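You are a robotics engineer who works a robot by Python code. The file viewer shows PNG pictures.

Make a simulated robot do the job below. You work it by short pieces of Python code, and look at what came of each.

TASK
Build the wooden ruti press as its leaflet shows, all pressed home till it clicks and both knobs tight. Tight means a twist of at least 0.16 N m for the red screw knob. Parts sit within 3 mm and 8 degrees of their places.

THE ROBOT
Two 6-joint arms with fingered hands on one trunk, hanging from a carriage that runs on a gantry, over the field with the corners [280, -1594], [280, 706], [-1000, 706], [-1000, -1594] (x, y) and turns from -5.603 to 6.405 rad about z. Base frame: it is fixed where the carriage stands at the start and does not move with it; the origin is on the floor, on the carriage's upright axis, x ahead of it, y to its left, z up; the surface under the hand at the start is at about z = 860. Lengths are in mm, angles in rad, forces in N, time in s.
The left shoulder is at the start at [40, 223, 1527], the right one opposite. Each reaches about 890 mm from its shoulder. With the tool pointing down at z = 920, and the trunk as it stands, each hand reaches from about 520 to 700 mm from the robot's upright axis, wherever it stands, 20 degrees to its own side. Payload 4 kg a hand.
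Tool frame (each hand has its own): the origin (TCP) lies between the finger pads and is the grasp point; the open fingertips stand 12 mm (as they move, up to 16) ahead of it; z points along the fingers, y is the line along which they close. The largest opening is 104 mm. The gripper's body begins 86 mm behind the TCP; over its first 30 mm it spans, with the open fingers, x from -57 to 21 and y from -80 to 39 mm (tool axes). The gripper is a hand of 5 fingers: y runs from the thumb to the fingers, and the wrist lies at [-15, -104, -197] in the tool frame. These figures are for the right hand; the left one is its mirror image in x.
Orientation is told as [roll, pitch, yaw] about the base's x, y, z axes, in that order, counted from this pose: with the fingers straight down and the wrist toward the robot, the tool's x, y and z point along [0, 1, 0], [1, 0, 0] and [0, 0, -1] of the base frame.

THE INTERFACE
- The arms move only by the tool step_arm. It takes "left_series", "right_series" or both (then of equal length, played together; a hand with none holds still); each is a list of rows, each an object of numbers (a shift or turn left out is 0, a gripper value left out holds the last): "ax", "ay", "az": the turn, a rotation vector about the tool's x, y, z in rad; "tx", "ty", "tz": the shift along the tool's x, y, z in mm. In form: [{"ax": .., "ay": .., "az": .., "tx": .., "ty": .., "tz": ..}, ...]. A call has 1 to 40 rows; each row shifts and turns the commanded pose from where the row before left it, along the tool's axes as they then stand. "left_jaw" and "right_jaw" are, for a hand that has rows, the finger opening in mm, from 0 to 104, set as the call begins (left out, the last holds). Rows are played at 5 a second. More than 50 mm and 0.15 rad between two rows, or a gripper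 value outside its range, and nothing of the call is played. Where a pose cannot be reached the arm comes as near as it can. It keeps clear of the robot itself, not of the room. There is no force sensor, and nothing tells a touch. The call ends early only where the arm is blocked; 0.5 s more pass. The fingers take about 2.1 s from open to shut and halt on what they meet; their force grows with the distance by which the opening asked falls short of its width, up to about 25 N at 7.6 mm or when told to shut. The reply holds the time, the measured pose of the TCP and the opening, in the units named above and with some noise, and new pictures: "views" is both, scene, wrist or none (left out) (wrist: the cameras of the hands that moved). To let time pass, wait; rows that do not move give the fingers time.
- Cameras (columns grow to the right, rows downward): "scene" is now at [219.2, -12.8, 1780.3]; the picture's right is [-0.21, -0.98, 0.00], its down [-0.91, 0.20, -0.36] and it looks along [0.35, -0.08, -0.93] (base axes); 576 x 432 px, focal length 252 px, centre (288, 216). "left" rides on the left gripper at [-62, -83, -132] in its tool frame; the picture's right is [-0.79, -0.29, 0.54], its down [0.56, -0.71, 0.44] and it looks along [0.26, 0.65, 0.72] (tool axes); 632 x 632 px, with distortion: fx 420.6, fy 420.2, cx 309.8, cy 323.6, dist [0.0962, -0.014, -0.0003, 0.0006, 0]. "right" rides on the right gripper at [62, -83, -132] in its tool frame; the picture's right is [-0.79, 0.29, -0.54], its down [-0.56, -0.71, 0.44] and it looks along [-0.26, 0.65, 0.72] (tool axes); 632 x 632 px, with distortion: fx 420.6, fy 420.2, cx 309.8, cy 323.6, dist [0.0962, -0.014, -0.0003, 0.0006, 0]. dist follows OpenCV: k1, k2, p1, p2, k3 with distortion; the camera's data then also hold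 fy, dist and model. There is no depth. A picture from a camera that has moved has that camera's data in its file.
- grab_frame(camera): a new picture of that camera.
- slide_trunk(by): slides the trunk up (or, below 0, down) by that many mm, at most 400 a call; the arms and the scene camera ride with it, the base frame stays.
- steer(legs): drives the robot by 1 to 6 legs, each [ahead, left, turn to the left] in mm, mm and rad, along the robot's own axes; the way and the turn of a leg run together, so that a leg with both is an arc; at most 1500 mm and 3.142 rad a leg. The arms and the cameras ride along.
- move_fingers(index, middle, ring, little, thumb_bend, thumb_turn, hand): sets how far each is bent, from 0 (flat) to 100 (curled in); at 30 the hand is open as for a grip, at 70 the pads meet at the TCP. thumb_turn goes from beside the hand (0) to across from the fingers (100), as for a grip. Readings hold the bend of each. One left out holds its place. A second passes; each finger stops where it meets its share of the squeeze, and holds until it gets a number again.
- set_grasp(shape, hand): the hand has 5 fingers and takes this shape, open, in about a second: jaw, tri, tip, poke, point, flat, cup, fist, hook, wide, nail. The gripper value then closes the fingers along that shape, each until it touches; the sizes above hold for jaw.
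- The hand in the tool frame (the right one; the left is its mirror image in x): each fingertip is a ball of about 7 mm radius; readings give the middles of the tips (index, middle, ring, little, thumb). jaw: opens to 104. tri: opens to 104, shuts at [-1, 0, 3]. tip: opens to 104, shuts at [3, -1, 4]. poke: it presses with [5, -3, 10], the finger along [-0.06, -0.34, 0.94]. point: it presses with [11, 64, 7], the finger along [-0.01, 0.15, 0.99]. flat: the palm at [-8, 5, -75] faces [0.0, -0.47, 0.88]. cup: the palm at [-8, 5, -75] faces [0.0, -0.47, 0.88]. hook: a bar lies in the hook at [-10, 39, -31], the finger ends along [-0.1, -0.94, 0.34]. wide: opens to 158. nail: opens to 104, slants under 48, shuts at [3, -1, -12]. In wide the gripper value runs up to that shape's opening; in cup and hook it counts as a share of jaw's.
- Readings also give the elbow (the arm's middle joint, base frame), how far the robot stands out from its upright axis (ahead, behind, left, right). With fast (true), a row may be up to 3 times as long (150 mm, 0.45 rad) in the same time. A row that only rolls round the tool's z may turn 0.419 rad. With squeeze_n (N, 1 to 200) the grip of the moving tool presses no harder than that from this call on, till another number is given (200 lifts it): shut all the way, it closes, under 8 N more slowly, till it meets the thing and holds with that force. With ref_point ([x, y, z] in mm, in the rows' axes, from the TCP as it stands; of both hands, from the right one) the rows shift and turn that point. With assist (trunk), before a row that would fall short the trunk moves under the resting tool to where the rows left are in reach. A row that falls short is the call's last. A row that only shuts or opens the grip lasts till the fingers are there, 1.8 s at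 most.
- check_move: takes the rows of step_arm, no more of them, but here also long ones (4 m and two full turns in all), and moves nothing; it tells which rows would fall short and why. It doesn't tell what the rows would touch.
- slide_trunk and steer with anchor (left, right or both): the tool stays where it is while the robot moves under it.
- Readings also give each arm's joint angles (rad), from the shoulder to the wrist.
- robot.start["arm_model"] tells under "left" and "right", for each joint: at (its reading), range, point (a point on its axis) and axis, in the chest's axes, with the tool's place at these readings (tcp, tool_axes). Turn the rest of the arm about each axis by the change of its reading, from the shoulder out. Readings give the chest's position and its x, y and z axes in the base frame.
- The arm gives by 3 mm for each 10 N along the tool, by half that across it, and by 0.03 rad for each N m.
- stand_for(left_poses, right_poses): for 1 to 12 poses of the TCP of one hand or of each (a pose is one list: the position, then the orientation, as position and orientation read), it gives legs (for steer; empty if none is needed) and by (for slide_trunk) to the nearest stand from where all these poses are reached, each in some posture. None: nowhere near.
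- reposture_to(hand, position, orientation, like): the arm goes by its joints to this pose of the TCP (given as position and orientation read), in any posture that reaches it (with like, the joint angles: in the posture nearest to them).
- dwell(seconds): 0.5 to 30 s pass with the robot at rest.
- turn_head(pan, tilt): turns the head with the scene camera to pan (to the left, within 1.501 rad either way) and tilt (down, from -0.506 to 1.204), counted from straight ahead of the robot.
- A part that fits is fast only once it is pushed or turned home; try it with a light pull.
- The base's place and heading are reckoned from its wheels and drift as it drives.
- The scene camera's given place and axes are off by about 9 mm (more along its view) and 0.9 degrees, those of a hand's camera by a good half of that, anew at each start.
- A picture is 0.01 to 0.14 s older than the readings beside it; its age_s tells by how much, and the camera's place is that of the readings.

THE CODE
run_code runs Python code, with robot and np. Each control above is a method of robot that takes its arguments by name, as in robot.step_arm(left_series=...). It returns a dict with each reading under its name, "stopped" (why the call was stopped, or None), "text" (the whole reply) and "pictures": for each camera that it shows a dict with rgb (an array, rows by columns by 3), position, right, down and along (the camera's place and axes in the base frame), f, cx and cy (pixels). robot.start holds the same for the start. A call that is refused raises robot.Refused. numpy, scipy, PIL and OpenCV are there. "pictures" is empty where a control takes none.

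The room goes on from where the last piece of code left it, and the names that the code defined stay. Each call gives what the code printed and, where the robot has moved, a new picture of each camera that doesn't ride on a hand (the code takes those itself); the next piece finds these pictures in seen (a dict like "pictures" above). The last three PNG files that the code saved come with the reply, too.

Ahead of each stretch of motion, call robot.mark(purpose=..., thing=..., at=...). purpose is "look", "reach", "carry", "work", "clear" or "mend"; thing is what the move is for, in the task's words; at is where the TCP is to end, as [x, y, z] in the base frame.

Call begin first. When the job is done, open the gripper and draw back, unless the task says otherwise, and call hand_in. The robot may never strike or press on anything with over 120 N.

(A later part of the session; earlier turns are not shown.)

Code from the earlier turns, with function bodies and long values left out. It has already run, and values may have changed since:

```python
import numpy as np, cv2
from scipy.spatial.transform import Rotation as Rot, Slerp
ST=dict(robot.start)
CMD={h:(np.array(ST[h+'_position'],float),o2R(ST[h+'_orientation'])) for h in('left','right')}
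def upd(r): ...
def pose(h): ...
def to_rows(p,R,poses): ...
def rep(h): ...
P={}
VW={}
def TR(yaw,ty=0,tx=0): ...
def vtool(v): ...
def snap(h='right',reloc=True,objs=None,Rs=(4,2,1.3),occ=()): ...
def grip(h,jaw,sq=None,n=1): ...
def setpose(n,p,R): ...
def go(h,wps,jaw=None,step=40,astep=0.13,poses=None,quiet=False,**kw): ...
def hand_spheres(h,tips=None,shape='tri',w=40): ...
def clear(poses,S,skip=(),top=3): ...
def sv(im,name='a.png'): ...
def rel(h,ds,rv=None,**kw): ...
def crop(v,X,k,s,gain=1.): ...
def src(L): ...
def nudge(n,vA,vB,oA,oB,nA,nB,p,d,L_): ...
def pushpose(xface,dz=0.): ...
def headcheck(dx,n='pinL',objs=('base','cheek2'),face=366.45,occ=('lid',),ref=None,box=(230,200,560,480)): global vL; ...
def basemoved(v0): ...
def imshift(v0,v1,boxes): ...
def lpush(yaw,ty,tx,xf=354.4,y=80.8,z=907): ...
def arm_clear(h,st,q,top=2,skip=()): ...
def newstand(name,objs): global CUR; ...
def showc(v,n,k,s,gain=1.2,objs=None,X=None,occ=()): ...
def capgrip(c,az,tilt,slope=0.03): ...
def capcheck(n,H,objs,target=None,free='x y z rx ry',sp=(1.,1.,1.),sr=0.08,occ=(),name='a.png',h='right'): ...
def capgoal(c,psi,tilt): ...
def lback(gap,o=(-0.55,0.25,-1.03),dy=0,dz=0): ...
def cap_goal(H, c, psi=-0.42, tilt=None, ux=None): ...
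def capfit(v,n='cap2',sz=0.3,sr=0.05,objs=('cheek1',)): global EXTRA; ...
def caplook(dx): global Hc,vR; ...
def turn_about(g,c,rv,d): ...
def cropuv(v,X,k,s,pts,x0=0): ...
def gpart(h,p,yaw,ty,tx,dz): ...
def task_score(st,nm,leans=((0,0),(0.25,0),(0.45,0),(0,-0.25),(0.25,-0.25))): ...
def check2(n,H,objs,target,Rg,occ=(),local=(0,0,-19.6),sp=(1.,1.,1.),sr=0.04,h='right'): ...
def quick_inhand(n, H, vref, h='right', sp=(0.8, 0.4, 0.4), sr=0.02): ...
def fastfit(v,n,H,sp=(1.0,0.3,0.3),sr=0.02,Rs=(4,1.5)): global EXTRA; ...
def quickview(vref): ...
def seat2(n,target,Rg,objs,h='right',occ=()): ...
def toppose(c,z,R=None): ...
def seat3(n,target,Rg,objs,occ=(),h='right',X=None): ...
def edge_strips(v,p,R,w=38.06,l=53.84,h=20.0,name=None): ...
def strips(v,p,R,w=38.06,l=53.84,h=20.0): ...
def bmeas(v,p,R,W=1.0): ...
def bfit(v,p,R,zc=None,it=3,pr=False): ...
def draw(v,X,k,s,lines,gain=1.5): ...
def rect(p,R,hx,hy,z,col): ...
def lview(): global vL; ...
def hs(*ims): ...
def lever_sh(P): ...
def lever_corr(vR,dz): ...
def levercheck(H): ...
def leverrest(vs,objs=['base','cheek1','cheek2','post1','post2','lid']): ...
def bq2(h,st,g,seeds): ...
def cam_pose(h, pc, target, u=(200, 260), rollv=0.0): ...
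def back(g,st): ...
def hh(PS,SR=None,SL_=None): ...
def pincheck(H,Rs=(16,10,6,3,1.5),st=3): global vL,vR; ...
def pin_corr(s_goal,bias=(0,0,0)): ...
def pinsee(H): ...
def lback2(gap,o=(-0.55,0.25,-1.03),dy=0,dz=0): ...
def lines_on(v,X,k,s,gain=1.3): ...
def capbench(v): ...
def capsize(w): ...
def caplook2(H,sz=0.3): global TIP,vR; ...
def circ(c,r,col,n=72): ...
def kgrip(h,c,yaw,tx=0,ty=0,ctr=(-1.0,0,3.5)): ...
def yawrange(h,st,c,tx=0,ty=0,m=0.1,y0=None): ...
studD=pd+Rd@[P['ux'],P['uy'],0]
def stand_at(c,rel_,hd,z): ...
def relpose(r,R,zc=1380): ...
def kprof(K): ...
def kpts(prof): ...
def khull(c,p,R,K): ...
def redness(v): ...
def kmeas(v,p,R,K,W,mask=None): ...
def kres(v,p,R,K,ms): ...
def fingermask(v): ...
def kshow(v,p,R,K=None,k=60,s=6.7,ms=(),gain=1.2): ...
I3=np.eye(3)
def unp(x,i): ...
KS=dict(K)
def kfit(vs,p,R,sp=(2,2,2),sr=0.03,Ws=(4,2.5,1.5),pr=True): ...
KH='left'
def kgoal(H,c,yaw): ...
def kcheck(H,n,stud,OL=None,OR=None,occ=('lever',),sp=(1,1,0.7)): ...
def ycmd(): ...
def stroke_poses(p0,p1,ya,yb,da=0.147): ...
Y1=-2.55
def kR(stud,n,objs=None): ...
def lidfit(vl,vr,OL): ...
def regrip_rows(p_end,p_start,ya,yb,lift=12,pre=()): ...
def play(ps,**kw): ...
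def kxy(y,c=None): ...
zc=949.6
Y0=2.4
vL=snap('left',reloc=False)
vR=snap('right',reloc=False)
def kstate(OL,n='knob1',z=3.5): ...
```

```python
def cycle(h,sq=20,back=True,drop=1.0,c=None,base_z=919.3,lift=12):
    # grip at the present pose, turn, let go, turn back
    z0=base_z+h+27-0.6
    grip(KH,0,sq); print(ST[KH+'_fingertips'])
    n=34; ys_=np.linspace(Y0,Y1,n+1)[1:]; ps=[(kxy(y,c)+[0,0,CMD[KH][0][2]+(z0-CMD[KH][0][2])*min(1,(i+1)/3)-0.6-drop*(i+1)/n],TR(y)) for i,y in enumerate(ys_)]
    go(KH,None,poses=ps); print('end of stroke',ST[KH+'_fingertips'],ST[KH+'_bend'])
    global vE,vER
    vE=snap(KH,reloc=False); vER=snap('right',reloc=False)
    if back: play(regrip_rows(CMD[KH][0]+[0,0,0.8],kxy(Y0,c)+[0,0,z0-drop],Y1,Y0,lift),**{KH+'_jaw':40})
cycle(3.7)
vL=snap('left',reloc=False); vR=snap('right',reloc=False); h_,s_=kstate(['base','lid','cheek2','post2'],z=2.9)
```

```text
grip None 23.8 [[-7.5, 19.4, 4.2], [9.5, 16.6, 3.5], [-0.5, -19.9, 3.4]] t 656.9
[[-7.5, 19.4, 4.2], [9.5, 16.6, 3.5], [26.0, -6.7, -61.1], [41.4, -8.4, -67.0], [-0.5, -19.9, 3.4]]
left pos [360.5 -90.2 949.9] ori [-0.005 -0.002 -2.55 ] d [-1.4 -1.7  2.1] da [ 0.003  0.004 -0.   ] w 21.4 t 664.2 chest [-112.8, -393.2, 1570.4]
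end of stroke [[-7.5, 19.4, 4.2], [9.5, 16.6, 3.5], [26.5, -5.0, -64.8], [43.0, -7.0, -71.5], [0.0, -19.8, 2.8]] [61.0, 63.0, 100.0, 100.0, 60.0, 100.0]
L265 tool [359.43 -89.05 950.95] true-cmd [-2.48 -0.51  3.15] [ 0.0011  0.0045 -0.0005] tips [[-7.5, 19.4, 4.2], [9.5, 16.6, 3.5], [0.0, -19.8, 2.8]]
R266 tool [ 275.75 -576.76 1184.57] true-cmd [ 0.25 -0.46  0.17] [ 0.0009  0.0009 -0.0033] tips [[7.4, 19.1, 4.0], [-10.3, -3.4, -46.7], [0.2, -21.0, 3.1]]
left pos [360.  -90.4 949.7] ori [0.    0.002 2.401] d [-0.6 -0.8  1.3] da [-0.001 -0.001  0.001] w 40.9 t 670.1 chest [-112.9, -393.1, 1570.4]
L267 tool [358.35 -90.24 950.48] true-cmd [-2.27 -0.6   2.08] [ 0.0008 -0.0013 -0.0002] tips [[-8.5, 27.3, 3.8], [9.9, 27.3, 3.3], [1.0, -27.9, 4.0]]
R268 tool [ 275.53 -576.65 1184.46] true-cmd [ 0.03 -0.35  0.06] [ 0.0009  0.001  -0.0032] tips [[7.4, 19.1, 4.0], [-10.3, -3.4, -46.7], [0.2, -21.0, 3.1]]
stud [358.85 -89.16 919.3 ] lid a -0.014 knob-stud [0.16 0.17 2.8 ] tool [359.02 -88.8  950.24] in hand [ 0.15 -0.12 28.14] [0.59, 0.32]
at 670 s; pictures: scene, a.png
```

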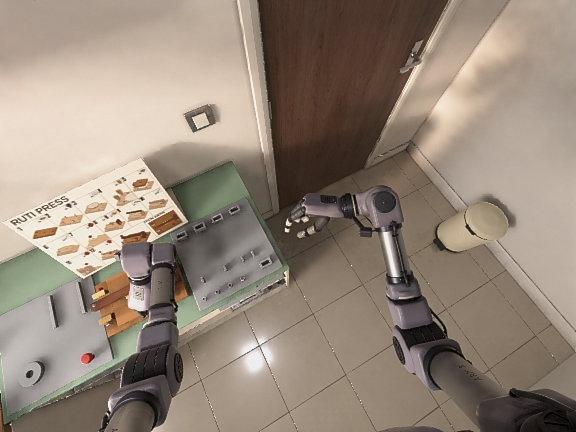

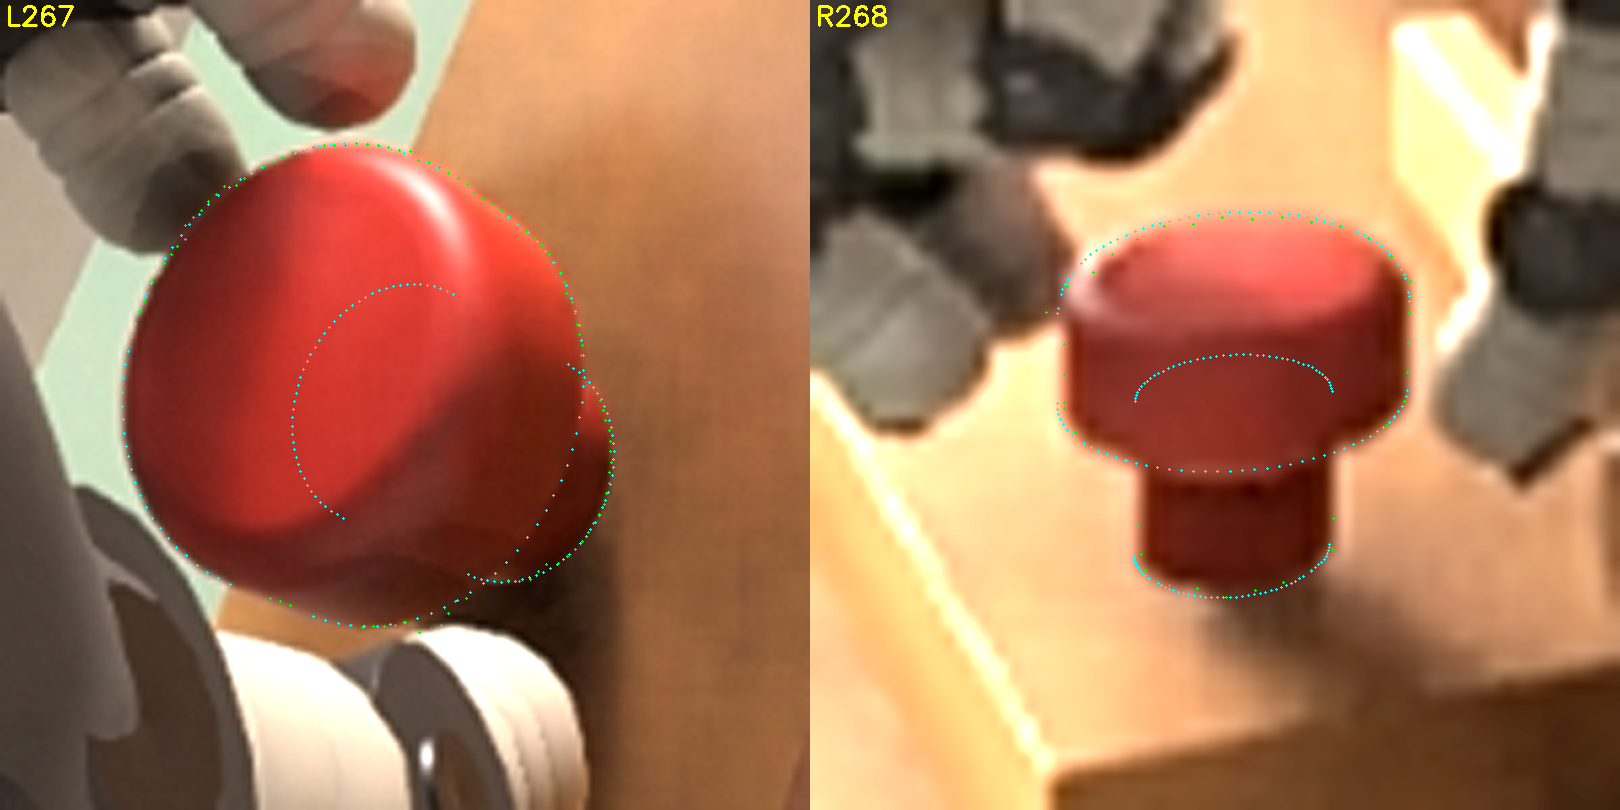

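```python
cycle(2.8,drop=0.95)
vL=snap('left',reloc=False); vR=snap('right',reloc=False); h_,s_=kstate(['base','lid','cheek2','post2'],z=1.9)
```

```text
grip None 25.5 [[-6.8, 19.1, 3.7], [10.1, 17.9, 3.1], [-0.3, -19.7, 2.0]] t 671.4
[[-6.8, 19.1, 3.7], [10.1, 17.9, 3.1], [25.7, -6.6, -57.7], [42.0, -9.1, -64.3], [-0.3, -19.7, 2.0]]
left pos [361.2 -89.6 949.8] ori [ 0.004  0.002 -2.546] d [-0.7 -1.1  2.9] da [-0.002 -0.004  0.004] w 22.4 t 678.6 chest [-112.8, -393.2, 1570.4]
end of stroke [[-6.4, 18.4, 4.0], [10.4, 17.5, 3.0], [27.0, -5.1, -66.4], [43.7, -6.6, -71.4], [0.4, -18.7, 2.9]] [62.0, 63.0, 100.0, 100.0, 60.0, 100.0]
L269 tool [359.83 -88.07 950.12] true-cmd [-2.08  0.47  3.17] [-0.0021 -0.0026 -0.0007] tips [[-6.4, 18.4, 4.0], [10.4, 17.5, 3.0], [0.4, -18.7, 2.9]]
R270 tool [ 275.74 -576.67 1184.56] true-cmd [ 0.24 -0.37  0.16] [ 0.0007  0.0008 -0.0032] tips [[7.4, 19.1, 4.0], [-10.3, -3.4, -46.7], [0.2, -21.0, 3.1]]
left pos [359.4 -90.4 949.9] ori [-0.001  0.003  2.405] d [-1.2 -0.8  2.4] da [-0.001 -0.003  0.005] w 41.5 t 684.2 chest [-112.8, -393.1, 1570.4]
L271 tool [358.   -87.98 949.93] true-cmd [-2.61  1.66  2.38] [ 0.0009 -0.0027  0.0022] tips [[-8.5, 26.0, 3.9], [9.7, 26.9, 3.7], [-0.2, -28.4, 2.9]]
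R272 tool [ 275.75 -576.64 1184.49] true-cmd [ 0.25 -0.34  0.09] [ 0.001   0.0008 -0.0032] tips [[7.4, 19.1, 4.0], [-10.3, -3.4, -46.7], [0.2, -21.0, 3.1]]
stud [360.04 -88.94 919.3 ] lid a -0.009 knob-stud [0.05 0.25 1.6 ] tool [358.96 -88.09 950.32] in hand [-0.32 -1.22 29.42] [0.53, 0.33]
at 684 s; pictures: scene, a.png
```

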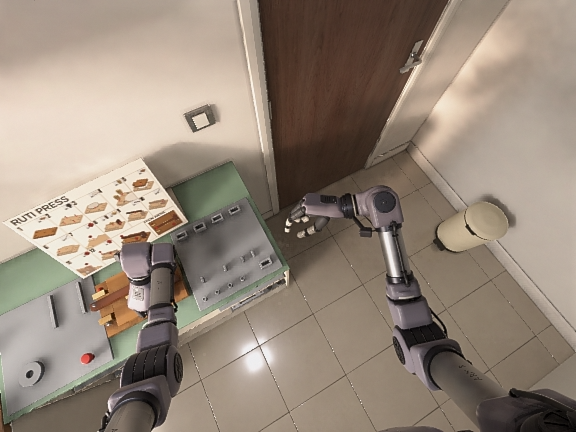

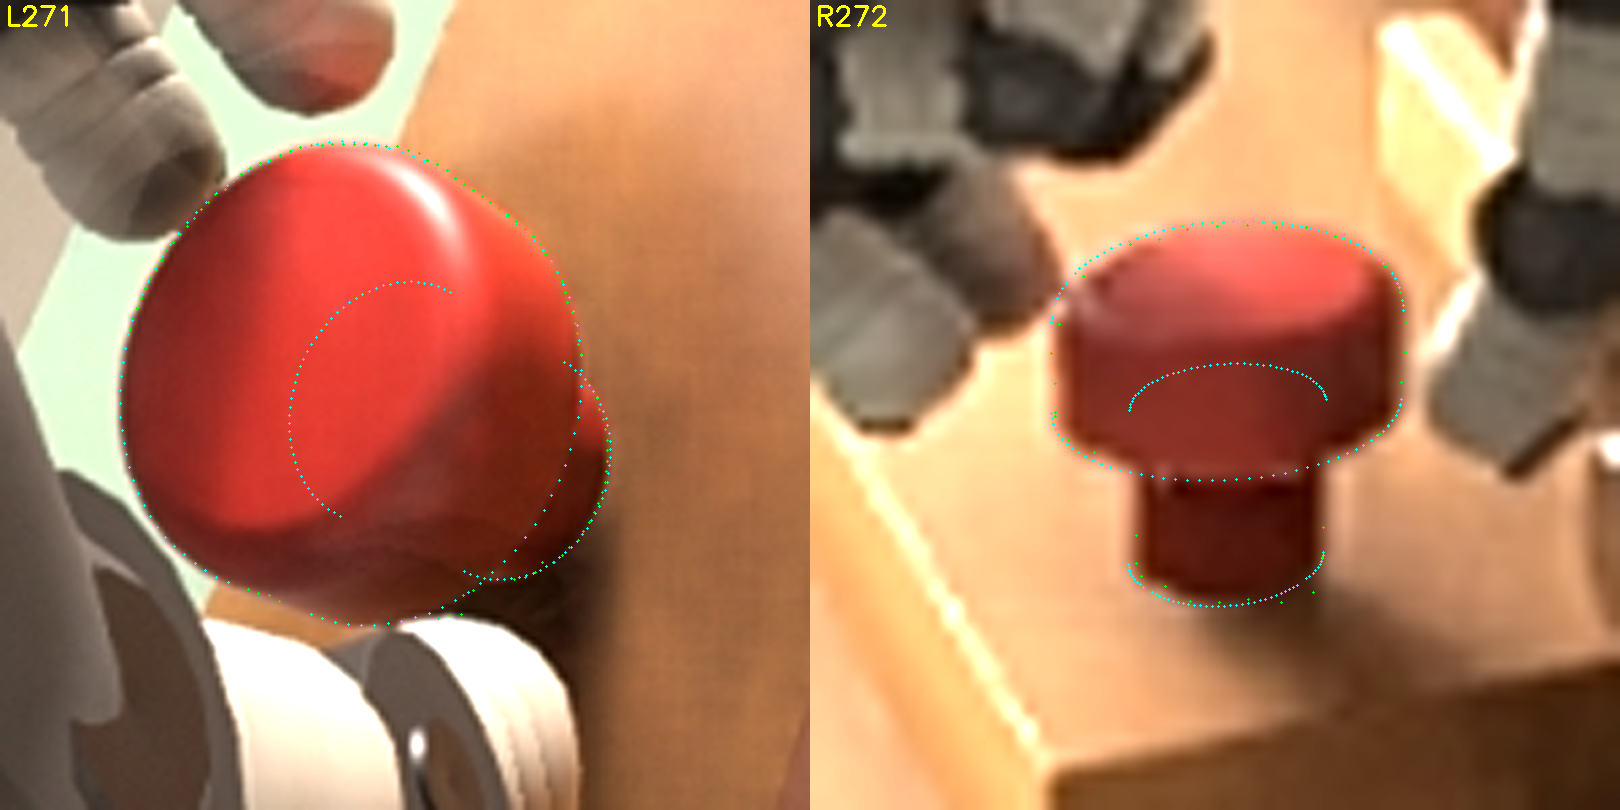

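```python
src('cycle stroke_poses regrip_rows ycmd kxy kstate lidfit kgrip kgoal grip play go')
print(rep())
```

```text
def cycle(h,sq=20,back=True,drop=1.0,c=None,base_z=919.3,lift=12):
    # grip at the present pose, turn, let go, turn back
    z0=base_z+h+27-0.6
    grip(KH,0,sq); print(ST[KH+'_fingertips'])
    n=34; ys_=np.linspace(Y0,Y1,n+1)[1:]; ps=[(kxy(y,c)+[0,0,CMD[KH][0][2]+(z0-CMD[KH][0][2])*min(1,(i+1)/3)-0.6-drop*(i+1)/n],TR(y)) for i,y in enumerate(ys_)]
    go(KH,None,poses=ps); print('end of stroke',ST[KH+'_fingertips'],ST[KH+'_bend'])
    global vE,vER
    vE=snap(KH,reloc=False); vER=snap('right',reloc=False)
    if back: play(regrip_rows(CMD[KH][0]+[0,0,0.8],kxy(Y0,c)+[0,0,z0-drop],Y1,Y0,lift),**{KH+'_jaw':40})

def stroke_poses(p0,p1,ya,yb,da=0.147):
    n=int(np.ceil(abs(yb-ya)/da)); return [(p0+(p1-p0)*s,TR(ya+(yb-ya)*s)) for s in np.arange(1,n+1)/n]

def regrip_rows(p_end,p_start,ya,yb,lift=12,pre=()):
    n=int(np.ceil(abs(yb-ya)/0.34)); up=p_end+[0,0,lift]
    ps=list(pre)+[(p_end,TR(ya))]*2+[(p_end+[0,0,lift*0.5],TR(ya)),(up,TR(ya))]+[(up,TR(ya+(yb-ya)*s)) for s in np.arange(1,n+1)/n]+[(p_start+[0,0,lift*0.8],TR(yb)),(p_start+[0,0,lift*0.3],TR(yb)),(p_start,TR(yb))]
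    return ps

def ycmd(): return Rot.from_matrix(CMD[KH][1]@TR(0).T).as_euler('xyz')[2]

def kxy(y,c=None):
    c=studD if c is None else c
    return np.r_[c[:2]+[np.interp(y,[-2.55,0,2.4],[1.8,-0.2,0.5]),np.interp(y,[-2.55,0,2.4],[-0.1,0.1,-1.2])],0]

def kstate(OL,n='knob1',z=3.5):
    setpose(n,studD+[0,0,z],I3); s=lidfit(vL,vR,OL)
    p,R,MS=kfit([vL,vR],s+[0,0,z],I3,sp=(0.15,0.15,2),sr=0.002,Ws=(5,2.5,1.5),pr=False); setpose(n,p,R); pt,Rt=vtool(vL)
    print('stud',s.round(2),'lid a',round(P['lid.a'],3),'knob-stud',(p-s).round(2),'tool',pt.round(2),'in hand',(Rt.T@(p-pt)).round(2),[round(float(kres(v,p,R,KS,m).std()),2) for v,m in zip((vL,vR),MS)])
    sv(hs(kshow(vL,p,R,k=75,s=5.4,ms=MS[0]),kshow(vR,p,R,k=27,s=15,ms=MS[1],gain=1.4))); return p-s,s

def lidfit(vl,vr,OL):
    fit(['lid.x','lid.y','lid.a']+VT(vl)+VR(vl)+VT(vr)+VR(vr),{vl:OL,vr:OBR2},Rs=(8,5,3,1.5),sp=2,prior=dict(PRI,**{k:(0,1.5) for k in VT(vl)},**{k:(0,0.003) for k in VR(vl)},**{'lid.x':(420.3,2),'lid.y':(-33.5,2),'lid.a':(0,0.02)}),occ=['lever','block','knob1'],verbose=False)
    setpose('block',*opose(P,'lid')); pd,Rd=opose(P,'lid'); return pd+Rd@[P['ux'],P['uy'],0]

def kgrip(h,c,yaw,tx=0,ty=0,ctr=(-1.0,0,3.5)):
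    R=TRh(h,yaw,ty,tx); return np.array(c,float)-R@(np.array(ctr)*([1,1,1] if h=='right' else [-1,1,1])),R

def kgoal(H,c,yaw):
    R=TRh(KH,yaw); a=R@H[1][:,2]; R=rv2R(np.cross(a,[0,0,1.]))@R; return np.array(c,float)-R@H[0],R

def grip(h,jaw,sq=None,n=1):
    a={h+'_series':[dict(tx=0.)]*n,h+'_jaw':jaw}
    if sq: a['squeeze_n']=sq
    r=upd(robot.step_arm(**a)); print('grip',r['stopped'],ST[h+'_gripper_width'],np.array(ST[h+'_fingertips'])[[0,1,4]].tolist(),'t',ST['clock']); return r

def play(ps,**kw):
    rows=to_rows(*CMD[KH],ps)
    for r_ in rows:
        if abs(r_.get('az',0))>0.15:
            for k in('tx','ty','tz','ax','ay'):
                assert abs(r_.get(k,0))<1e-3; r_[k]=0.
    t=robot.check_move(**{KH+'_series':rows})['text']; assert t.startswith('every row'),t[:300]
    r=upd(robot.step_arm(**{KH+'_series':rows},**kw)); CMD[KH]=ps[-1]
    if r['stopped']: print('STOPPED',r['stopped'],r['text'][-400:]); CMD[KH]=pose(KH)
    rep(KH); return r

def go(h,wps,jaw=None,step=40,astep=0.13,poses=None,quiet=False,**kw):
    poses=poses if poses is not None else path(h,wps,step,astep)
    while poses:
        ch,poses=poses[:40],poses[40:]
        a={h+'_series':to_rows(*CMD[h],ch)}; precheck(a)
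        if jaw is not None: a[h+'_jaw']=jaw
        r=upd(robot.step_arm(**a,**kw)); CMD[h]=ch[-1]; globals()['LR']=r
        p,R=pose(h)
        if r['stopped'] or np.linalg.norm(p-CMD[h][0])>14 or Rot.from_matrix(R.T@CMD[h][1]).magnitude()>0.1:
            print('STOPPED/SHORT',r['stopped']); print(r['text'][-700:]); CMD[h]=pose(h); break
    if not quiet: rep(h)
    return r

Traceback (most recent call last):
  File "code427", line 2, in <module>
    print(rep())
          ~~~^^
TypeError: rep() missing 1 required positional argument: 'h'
at 684 s; pictures: none, as the robot has not moved
```

```python
rep('left'); print(CMD['left'][0], ycmd(), ST['left_fingertips'], ST['left_bend'])
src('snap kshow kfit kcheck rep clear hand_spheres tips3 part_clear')
vL=snap('left',reloc=False); vR=snap('right',reloc=False)
d,s=kstate(['base','lid','cheek2','post2'],z=1.6)
```

```text
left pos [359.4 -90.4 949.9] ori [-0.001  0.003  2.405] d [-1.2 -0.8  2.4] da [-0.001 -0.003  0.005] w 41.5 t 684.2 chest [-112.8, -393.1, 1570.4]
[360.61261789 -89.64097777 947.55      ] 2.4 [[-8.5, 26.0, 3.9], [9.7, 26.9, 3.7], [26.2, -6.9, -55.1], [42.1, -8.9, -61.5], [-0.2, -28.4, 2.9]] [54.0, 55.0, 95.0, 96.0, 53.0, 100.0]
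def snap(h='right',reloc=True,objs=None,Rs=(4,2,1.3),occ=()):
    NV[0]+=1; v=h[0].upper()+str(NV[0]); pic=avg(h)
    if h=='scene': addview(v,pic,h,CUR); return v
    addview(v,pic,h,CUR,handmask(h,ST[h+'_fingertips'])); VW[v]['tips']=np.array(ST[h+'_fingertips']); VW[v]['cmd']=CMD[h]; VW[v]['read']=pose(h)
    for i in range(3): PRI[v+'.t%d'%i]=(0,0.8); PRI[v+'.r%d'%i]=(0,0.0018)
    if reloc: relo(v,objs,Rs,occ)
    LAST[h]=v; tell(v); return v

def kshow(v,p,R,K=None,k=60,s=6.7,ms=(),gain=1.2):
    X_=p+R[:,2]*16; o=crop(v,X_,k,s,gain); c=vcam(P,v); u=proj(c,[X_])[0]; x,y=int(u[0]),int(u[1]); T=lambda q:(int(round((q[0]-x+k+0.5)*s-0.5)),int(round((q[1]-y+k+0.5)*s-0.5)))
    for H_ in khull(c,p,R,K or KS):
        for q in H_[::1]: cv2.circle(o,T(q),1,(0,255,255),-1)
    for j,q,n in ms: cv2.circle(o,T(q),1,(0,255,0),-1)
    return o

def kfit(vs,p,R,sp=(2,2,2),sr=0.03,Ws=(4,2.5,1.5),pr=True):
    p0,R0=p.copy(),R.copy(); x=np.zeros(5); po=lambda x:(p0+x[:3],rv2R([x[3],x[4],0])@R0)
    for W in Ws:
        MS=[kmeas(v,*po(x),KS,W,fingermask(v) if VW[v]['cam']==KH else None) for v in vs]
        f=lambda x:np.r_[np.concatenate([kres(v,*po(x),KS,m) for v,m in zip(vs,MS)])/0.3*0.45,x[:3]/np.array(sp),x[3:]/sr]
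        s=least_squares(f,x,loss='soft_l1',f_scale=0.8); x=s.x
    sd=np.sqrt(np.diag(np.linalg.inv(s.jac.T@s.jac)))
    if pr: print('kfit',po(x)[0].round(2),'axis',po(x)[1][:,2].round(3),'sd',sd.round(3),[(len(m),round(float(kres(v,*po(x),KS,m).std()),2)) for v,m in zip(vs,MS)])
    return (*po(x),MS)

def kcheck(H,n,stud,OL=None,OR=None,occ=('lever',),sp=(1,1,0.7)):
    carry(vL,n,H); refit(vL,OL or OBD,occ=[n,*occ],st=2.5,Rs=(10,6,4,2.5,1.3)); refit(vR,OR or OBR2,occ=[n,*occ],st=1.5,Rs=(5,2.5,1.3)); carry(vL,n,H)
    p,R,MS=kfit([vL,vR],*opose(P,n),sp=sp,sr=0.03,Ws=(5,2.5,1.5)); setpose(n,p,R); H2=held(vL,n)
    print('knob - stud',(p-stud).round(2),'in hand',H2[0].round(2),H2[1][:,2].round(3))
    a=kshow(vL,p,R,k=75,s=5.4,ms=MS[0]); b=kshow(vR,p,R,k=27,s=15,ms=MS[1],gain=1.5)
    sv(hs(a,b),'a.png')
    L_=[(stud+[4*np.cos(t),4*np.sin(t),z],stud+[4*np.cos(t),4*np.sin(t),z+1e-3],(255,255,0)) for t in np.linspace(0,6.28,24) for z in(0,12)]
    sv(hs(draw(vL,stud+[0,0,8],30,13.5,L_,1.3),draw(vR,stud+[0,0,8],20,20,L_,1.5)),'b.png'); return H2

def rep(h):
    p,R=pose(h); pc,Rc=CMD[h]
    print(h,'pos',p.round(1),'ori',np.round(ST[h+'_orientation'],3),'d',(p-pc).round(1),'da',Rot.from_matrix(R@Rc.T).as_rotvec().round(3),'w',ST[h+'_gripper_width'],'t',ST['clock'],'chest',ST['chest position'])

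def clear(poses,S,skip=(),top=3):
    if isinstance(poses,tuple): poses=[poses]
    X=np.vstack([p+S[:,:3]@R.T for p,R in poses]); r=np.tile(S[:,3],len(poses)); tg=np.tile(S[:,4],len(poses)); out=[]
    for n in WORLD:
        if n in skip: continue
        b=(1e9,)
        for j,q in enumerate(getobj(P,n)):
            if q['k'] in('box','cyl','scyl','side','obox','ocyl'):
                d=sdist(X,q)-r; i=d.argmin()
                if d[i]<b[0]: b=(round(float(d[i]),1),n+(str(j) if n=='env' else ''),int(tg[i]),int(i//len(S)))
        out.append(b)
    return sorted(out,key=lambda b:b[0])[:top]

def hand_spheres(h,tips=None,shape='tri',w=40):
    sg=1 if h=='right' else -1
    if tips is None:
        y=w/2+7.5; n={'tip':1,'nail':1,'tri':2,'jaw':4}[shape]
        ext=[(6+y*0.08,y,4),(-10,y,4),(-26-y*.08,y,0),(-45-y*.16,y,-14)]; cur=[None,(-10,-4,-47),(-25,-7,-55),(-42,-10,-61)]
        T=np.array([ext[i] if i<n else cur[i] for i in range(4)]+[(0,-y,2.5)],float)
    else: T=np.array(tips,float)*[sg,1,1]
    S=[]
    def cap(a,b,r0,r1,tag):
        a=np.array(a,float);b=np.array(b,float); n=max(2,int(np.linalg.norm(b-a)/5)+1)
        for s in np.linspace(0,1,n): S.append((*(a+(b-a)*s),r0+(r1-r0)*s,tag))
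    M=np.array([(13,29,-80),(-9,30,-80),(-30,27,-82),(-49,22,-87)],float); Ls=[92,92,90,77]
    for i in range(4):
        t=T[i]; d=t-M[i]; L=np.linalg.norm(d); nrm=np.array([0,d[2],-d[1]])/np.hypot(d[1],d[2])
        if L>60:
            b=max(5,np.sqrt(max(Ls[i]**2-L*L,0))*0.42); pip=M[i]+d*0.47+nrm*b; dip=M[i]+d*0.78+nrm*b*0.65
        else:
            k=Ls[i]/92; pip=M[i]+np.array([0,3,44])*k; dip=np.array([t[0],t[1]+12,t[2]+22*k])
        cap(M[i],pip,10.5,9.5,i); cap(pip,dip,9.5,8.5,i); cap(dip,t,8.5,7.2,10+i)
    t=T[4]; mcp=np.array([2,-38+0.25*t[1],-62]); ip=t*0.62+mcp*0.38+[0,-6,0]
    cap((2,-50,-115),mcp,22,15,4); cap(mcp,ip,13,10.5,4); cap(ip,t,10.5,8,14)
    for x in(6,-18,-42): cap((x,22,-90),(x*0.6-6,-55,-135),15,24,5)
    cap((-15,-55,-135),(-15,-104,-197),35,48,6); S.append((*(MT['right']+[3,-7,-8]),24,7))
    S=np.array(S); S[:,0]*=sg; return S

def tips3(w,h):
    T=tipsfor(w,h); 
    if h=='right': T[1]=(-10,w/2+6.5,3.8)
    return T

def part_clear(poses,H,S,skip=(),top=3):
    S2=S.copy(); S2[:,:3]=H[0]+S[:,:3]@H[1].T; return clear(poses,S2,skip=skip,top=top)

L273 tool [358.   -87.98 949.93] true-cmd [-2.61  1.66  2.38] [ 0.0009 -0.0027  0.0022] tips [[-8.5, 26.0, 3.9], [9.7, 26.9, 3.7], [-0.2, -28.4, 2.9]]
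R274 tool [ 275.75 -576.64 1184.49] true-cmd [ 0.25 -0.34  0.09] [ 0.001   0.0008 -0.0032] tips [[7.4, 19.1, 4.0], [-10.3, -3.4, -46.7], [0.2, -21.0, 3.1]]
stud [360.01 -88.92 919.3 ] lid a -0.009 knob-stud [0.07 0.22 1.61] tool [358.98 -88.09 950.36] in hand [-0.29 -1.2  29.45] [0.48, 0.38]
at 684 s; pictures: a.png
```

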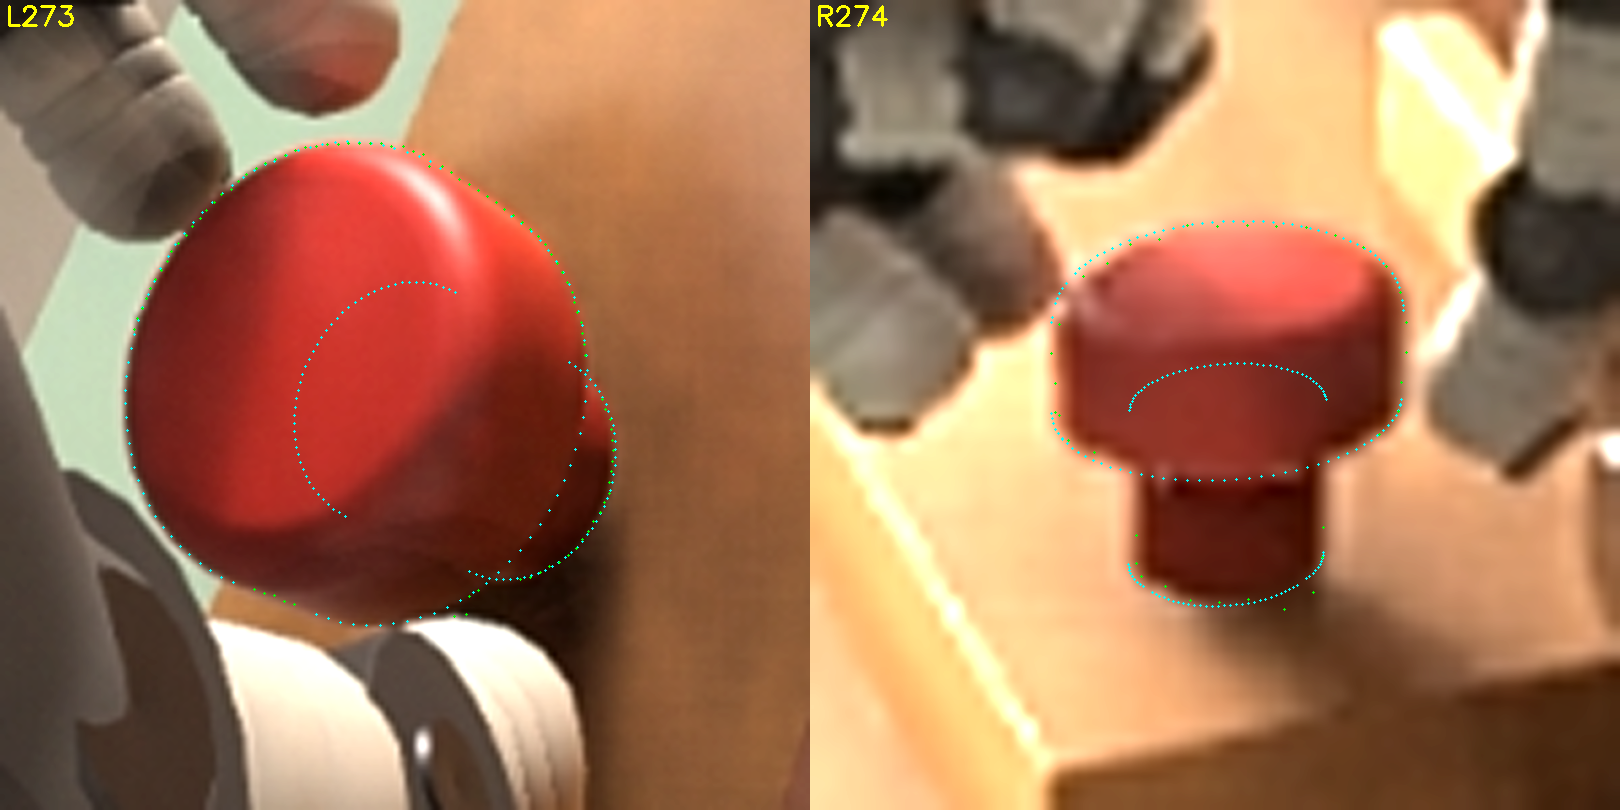

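```python
S=hand_spheres('left',tips=ST['left_fingertips'])
for dz in (0,-2.4):
    for y in (2.4,2.2,2.0,1.7):
        print(dz,y,clear((np.array([359,-88.1,950.3+dz]),TR(y)),S,skip=('knob1',),top=3))
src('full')
a=cv2.resize(np.clip(VW[vR]['img'] if 'img' in VW[vR] else VW[vR]['rgb'],0,255).astype(np.uint8),None,fx=1,fy=1)
sv(hs(crop(vR,np.array([380,-90,960.]),110,4.2,1.1),crop(vL,np.array([360,-90,940.]),250,1.85,1.2)))
```

```text
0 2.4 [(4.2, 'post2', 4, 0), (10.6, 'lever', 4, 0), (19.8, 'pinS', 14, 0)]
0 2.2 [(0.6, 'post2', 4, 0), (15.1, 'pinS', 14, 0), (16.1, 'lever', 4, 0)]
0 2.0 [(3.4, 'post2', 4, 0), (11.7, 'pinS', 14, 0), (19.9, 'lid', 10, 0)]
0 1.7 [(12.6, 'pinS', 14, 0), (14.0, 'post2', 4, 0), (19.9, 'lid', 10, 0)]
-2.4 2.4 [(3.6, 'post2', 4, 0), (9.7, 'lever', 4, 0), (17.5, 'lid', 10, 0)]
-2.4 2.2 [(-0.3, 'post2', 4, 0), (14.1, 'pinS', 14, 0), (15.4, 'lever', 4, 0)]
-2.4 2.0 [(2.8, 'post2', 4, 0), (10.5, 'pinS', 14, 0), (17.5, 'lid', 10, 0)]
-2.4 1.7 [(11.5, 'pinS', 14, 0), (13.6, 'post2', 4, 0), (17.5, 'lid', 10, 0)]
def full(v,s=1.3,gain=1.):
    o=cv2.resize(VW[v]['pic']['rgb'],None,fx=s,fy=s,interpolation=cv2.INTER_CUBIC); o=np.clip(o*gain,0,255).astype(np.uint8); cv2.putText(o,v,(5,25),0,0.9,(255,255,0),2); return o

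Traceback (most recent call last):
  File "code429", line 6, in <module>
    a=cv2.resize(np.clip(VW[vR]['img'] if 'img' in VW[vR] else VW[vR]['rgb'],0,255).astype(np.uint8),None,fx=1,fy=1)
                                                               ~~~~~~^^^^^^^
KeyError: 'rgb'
at 684 s; pictures: none, as the robot has not moved
```

```python
vS=snap('scene')
sv(hs(crop(vR,np.array([380,-100,975.]),90,4.8,1.0),crop(vL,np.array([360,-90,940.]),250,1.728,1.2)))
sv(crop(vS,np.array([380,-100,975.]),50,9,1.0),'b.png')
```

```text
at 684 s; pictures: a.png, b.png
```

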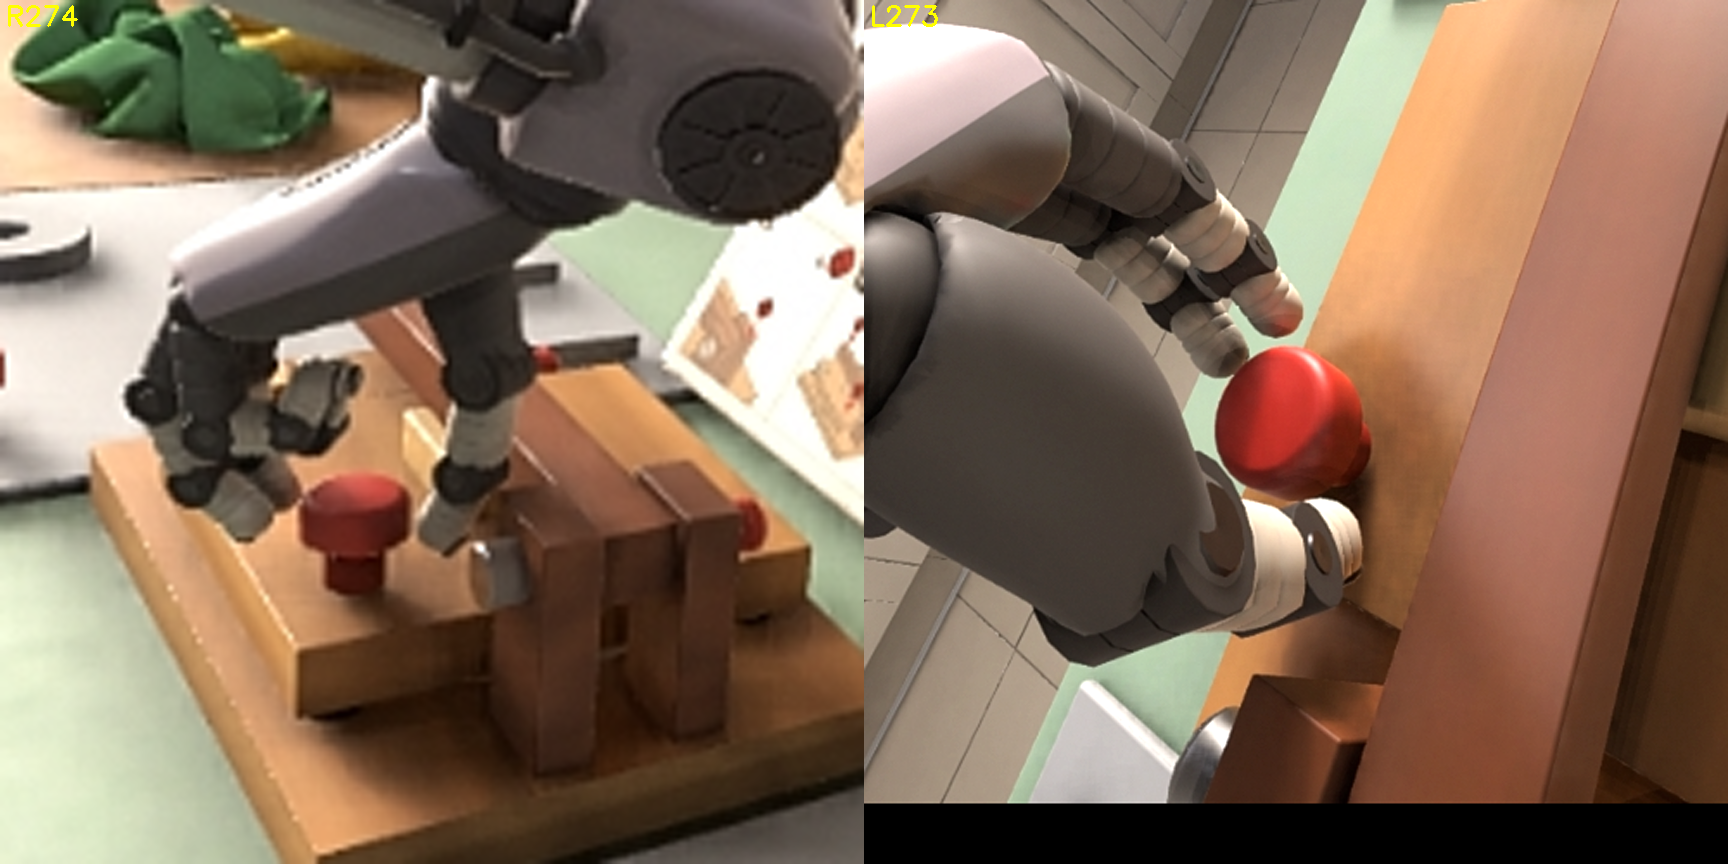

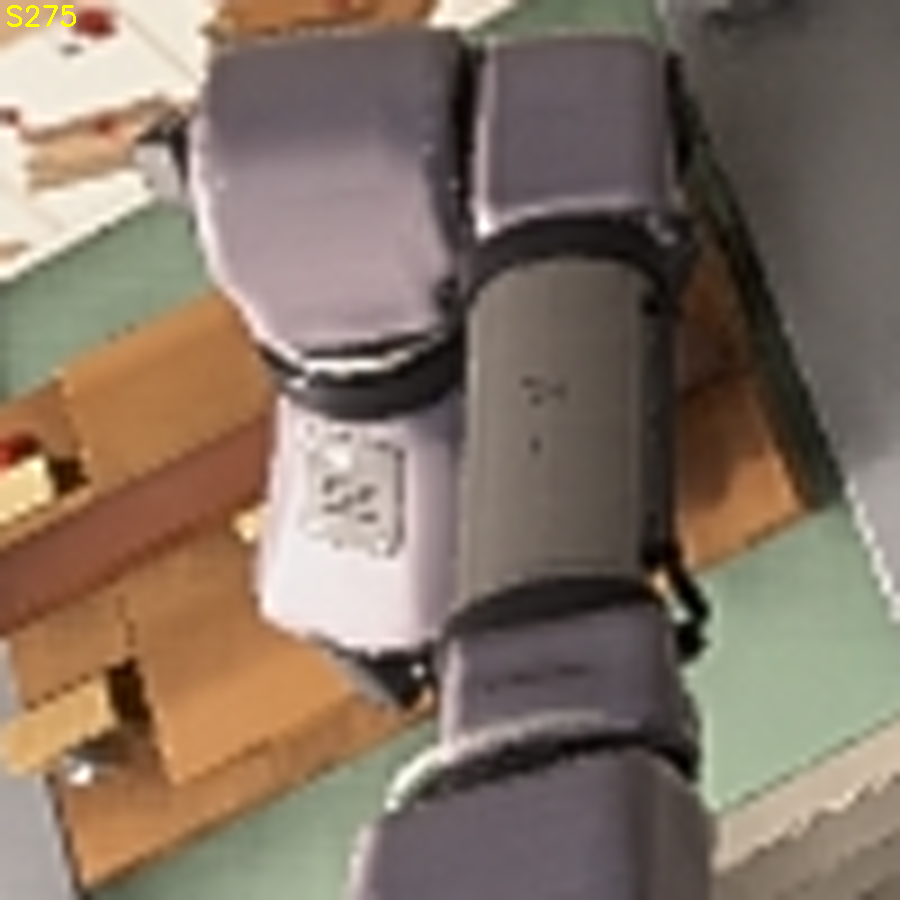

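```python
robot.mark(purpose='work',thing='red knob for the lid',at=[361,-89,946])
cycle(1.6,sq=20,back=True,drop=1.0)
vL=snap('left',reloc=False); vR=snap('right',reloc=False)
d,s=kstate(['base','lid','cheek2','post2'],z=0.6)
```

```text
grip None 26.4 [[-6.2, 19.4, 3.4], [10.2, 16.9, 3.2], [0.1, -21.8, 3.2]] t 685.5
[[-6.2, 19.4, 3.4], [10.2, 16.9, 3.2], [25.9, -7.2, -55.6], [42.1, -8.9, -61.5], [0.1, -21.8, 3.2]]
left pos [359.3 -90.5 949.8] ori [ 0.002 -0.005 -2.546] d [-2.6 -2.   4.1] da [-0.004  0.003  0.004] w 20.4 t 692.8 chest [-113.0, -393.3, 1570.4]
end of stroke [[-7.3, 18.3, 4.3], [9.7, 15.7, 3.2], [26.8, -3.9, -64.7], [42.9, -7.4, -70.1], [1.5, -18.9, 3.5]] [61.0, 63.0, 100.0, 100.0, 60.0, 100.0]
L276 tool [359.64 -89.   950.79] true-cmd [-2.27 -0.46  5.09] [-0.0031  0.0027  0.0054] tips [[-7.3, 18.3, 4.3], [9.7, 15.7, 3.2], [1.5, -18.9, 3.5]]
R277 tool [ 275.51 -576.86 1184.43] true-cmd [ 0.01 -0.56  0.03] [ 0.0008  0.0012 -0.0032] tips [[7.4, 19.1, 4.0], [-10.3, -3.4, -46.7], [0.2, -21.0, 3.1]]
left pos [359.1 -90.2 950.4] ori [0.003 0.002 2.408] d [-1.5 -0.6  4.1] da [-0.004  0.001  0.008] w 41.2 t 698.7 chest [-112.8, -393.1, 1570.4]
L278 tool [357.83 -88.49 950.51] true-cmd [-2.78  1.16  4.21] [-0.0017 -0.0026  0.0087] tips [[-8.2, 26.3, 4.3], [10.6, 27.6, 4.1], [0.0, -27.5, 2.7]]
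R279 tool [ 275.64 -576.65 1184.47] true-cmd [ 0.14 -0.35  0.07] [ 0.0009  0.0009 -0.0032] tips [[7.4, 19.1, 4.0], [-10.3, -3.4, -46.7], [0.2, -21.0, 3.1]]
stud [358.34 -88.46 919.3 ] lid a -0.019 knob-stud [0.02 0.15 0.62] tool [358.77 -87.94 950.88] in hand [ 0.52  0.1  30.95] [0.53, 0.31]
at 699 s; pictures: scene, a.png
```

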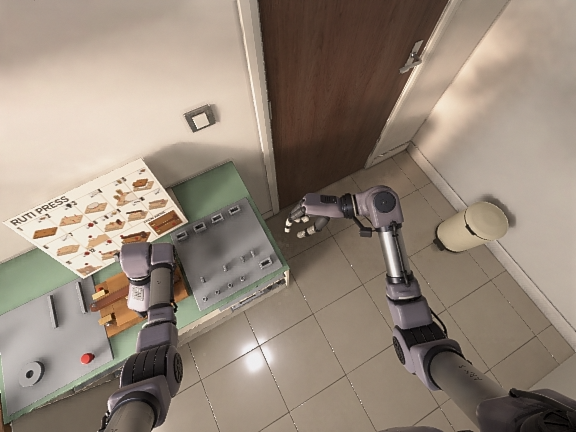

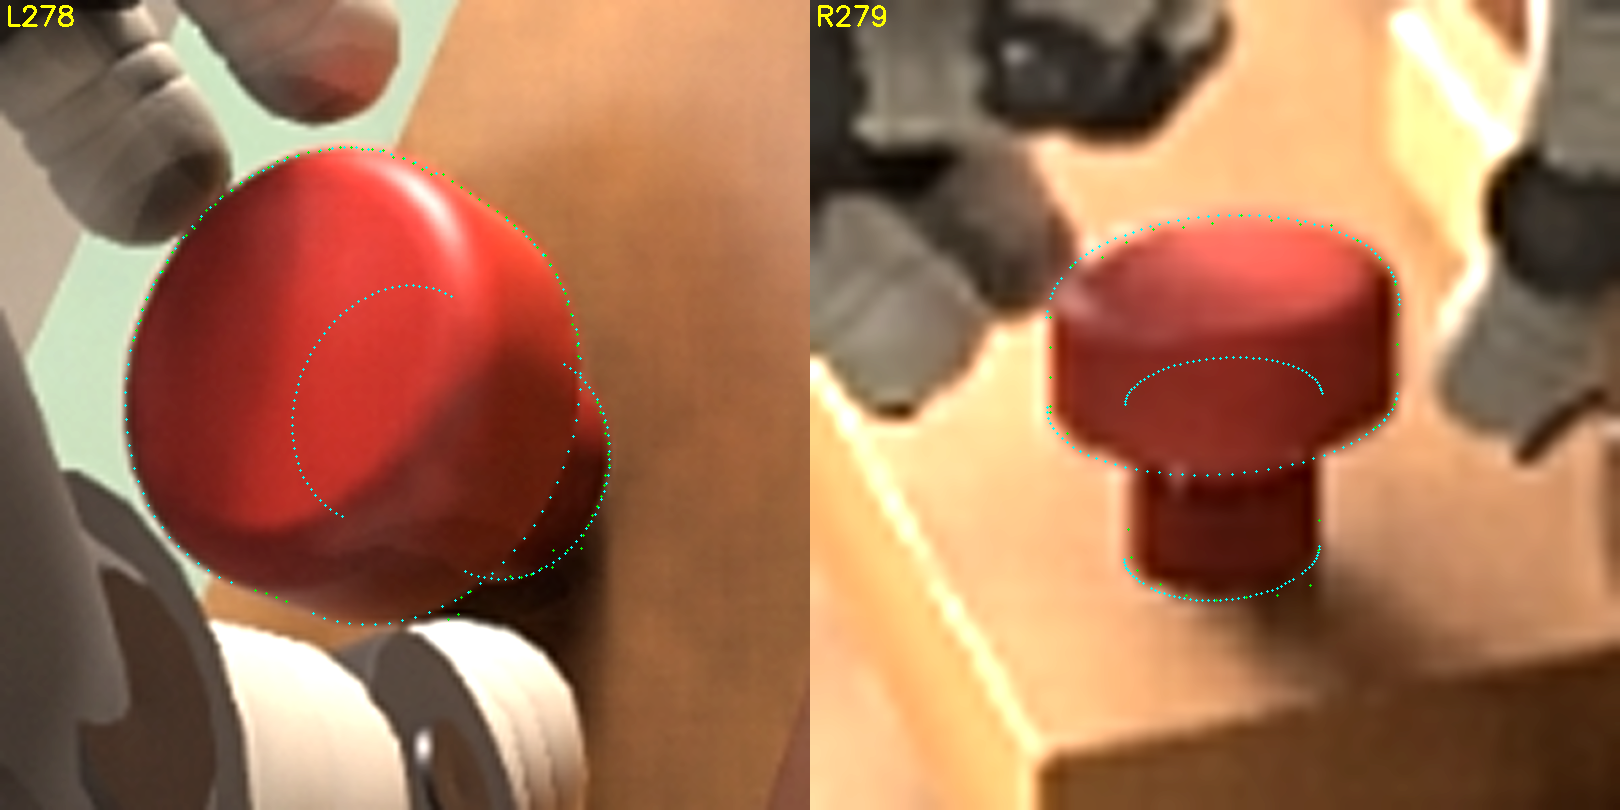

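```python
CMD['left']=(np.r_[CMD['left'][0][:2],950.4],CMD['left'][1])
go('left',None,poses=[(CMD['left'][0]+[0.3,0,-3.6],TR(Y0))])
grip('left',0,25)
def tq():
    p,R=pose('left'); T=np.array(ST['left_fingertips']); print('yaw',round(ycmd(),2),'lag',Rot.from_matrix(R@CMD['left'][1].T).as_rotvec().round(4),'d',(p-CMD['left'][0]).round(1),'tips',T[[0,1,4]].tolist(),'w',ST['left_gripper_width'])
tq()
cK=studD+[1.3,0,0]; za=CMD['left'][0][2]
def turn(yb,z1,da=0.147):
    ya=ycmd(); pa=CMD['left'][0]; n=int(np.ceil(abs(yb-ya)/da)); off=pa-kxy(ya,cK); off[2]=0
    ps=[(kxy(ya+(yb-ya)*s,cK)+off*max(0,1-s*n/5)+[0,0,pa[2]+(z1-pa[2])*s],TR(ya+(yb-ya)*s)) for s in np.arange(1,n+1)/n]
    go('left',None,poses=ps,quiet=True); tq()
turn(-0.3,za-0.9)
vL=snap('left',reloc=False); vR=snap('right',reloc=False)
sv(hs(crop(vR,studD+[0,0,20],45,9.6,1.0),crop(vL,studD+[0,0,20],250,1.728,1.2)))
```

```text
left pos [358.3 -90.1 947.6] ori [0.003 0.002 2.408] d [-2.6 -0.5  0.8] da [-0.004  0.001  0.008] w 41.2 t 699.1 chest [-112.8, -393.1, 1570.4]
grip None 23.8 [[-7.4, 19.5, 3.7], [10.4, 18.3, 3.6], [0.7, -20.8, 3.7]] t 700.6
yaw 2.4 lag [-0.0021 -0.0008  0.008 ] d [-2.8 -0.4  0.8] tips [[-7.4, 19.5, 3.7], [10.4, 18.3, 3.6], [0.7, -20.8, 3.7]] w 23.8
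yaw -0.3 lag [ 0.0058 -0.0049  0.006 ] d [-1.8  0.5  1.1] tips [[-7.6, 18.0, 4.3], [9.9, 16.8, 4.5], [0.7, -20.8, 3.7]] w 20.4
L280 tool [358.83 -87.31 947.84] true-cmd [-2.62  1.05  1.94] [ 0.0058 -0.0055  0.0078] tips [[-7.6, 18.0, 4.3], [9.9, 16.8, 4.5], [0.7, -20.8, 3.7]]
R281 tool [ 275.75 -576.63 1184.6 ] true-cmd [ 0.25 -0.33  0.2 ] [ 0.0011  0.0008 -0.0032] tips [[7.4, 19.1, 4.0], [-10.3, -3.4, -46.7], [0.2, -21.0, 3.1]]
at 705 s; pictures: scene, a.png
```

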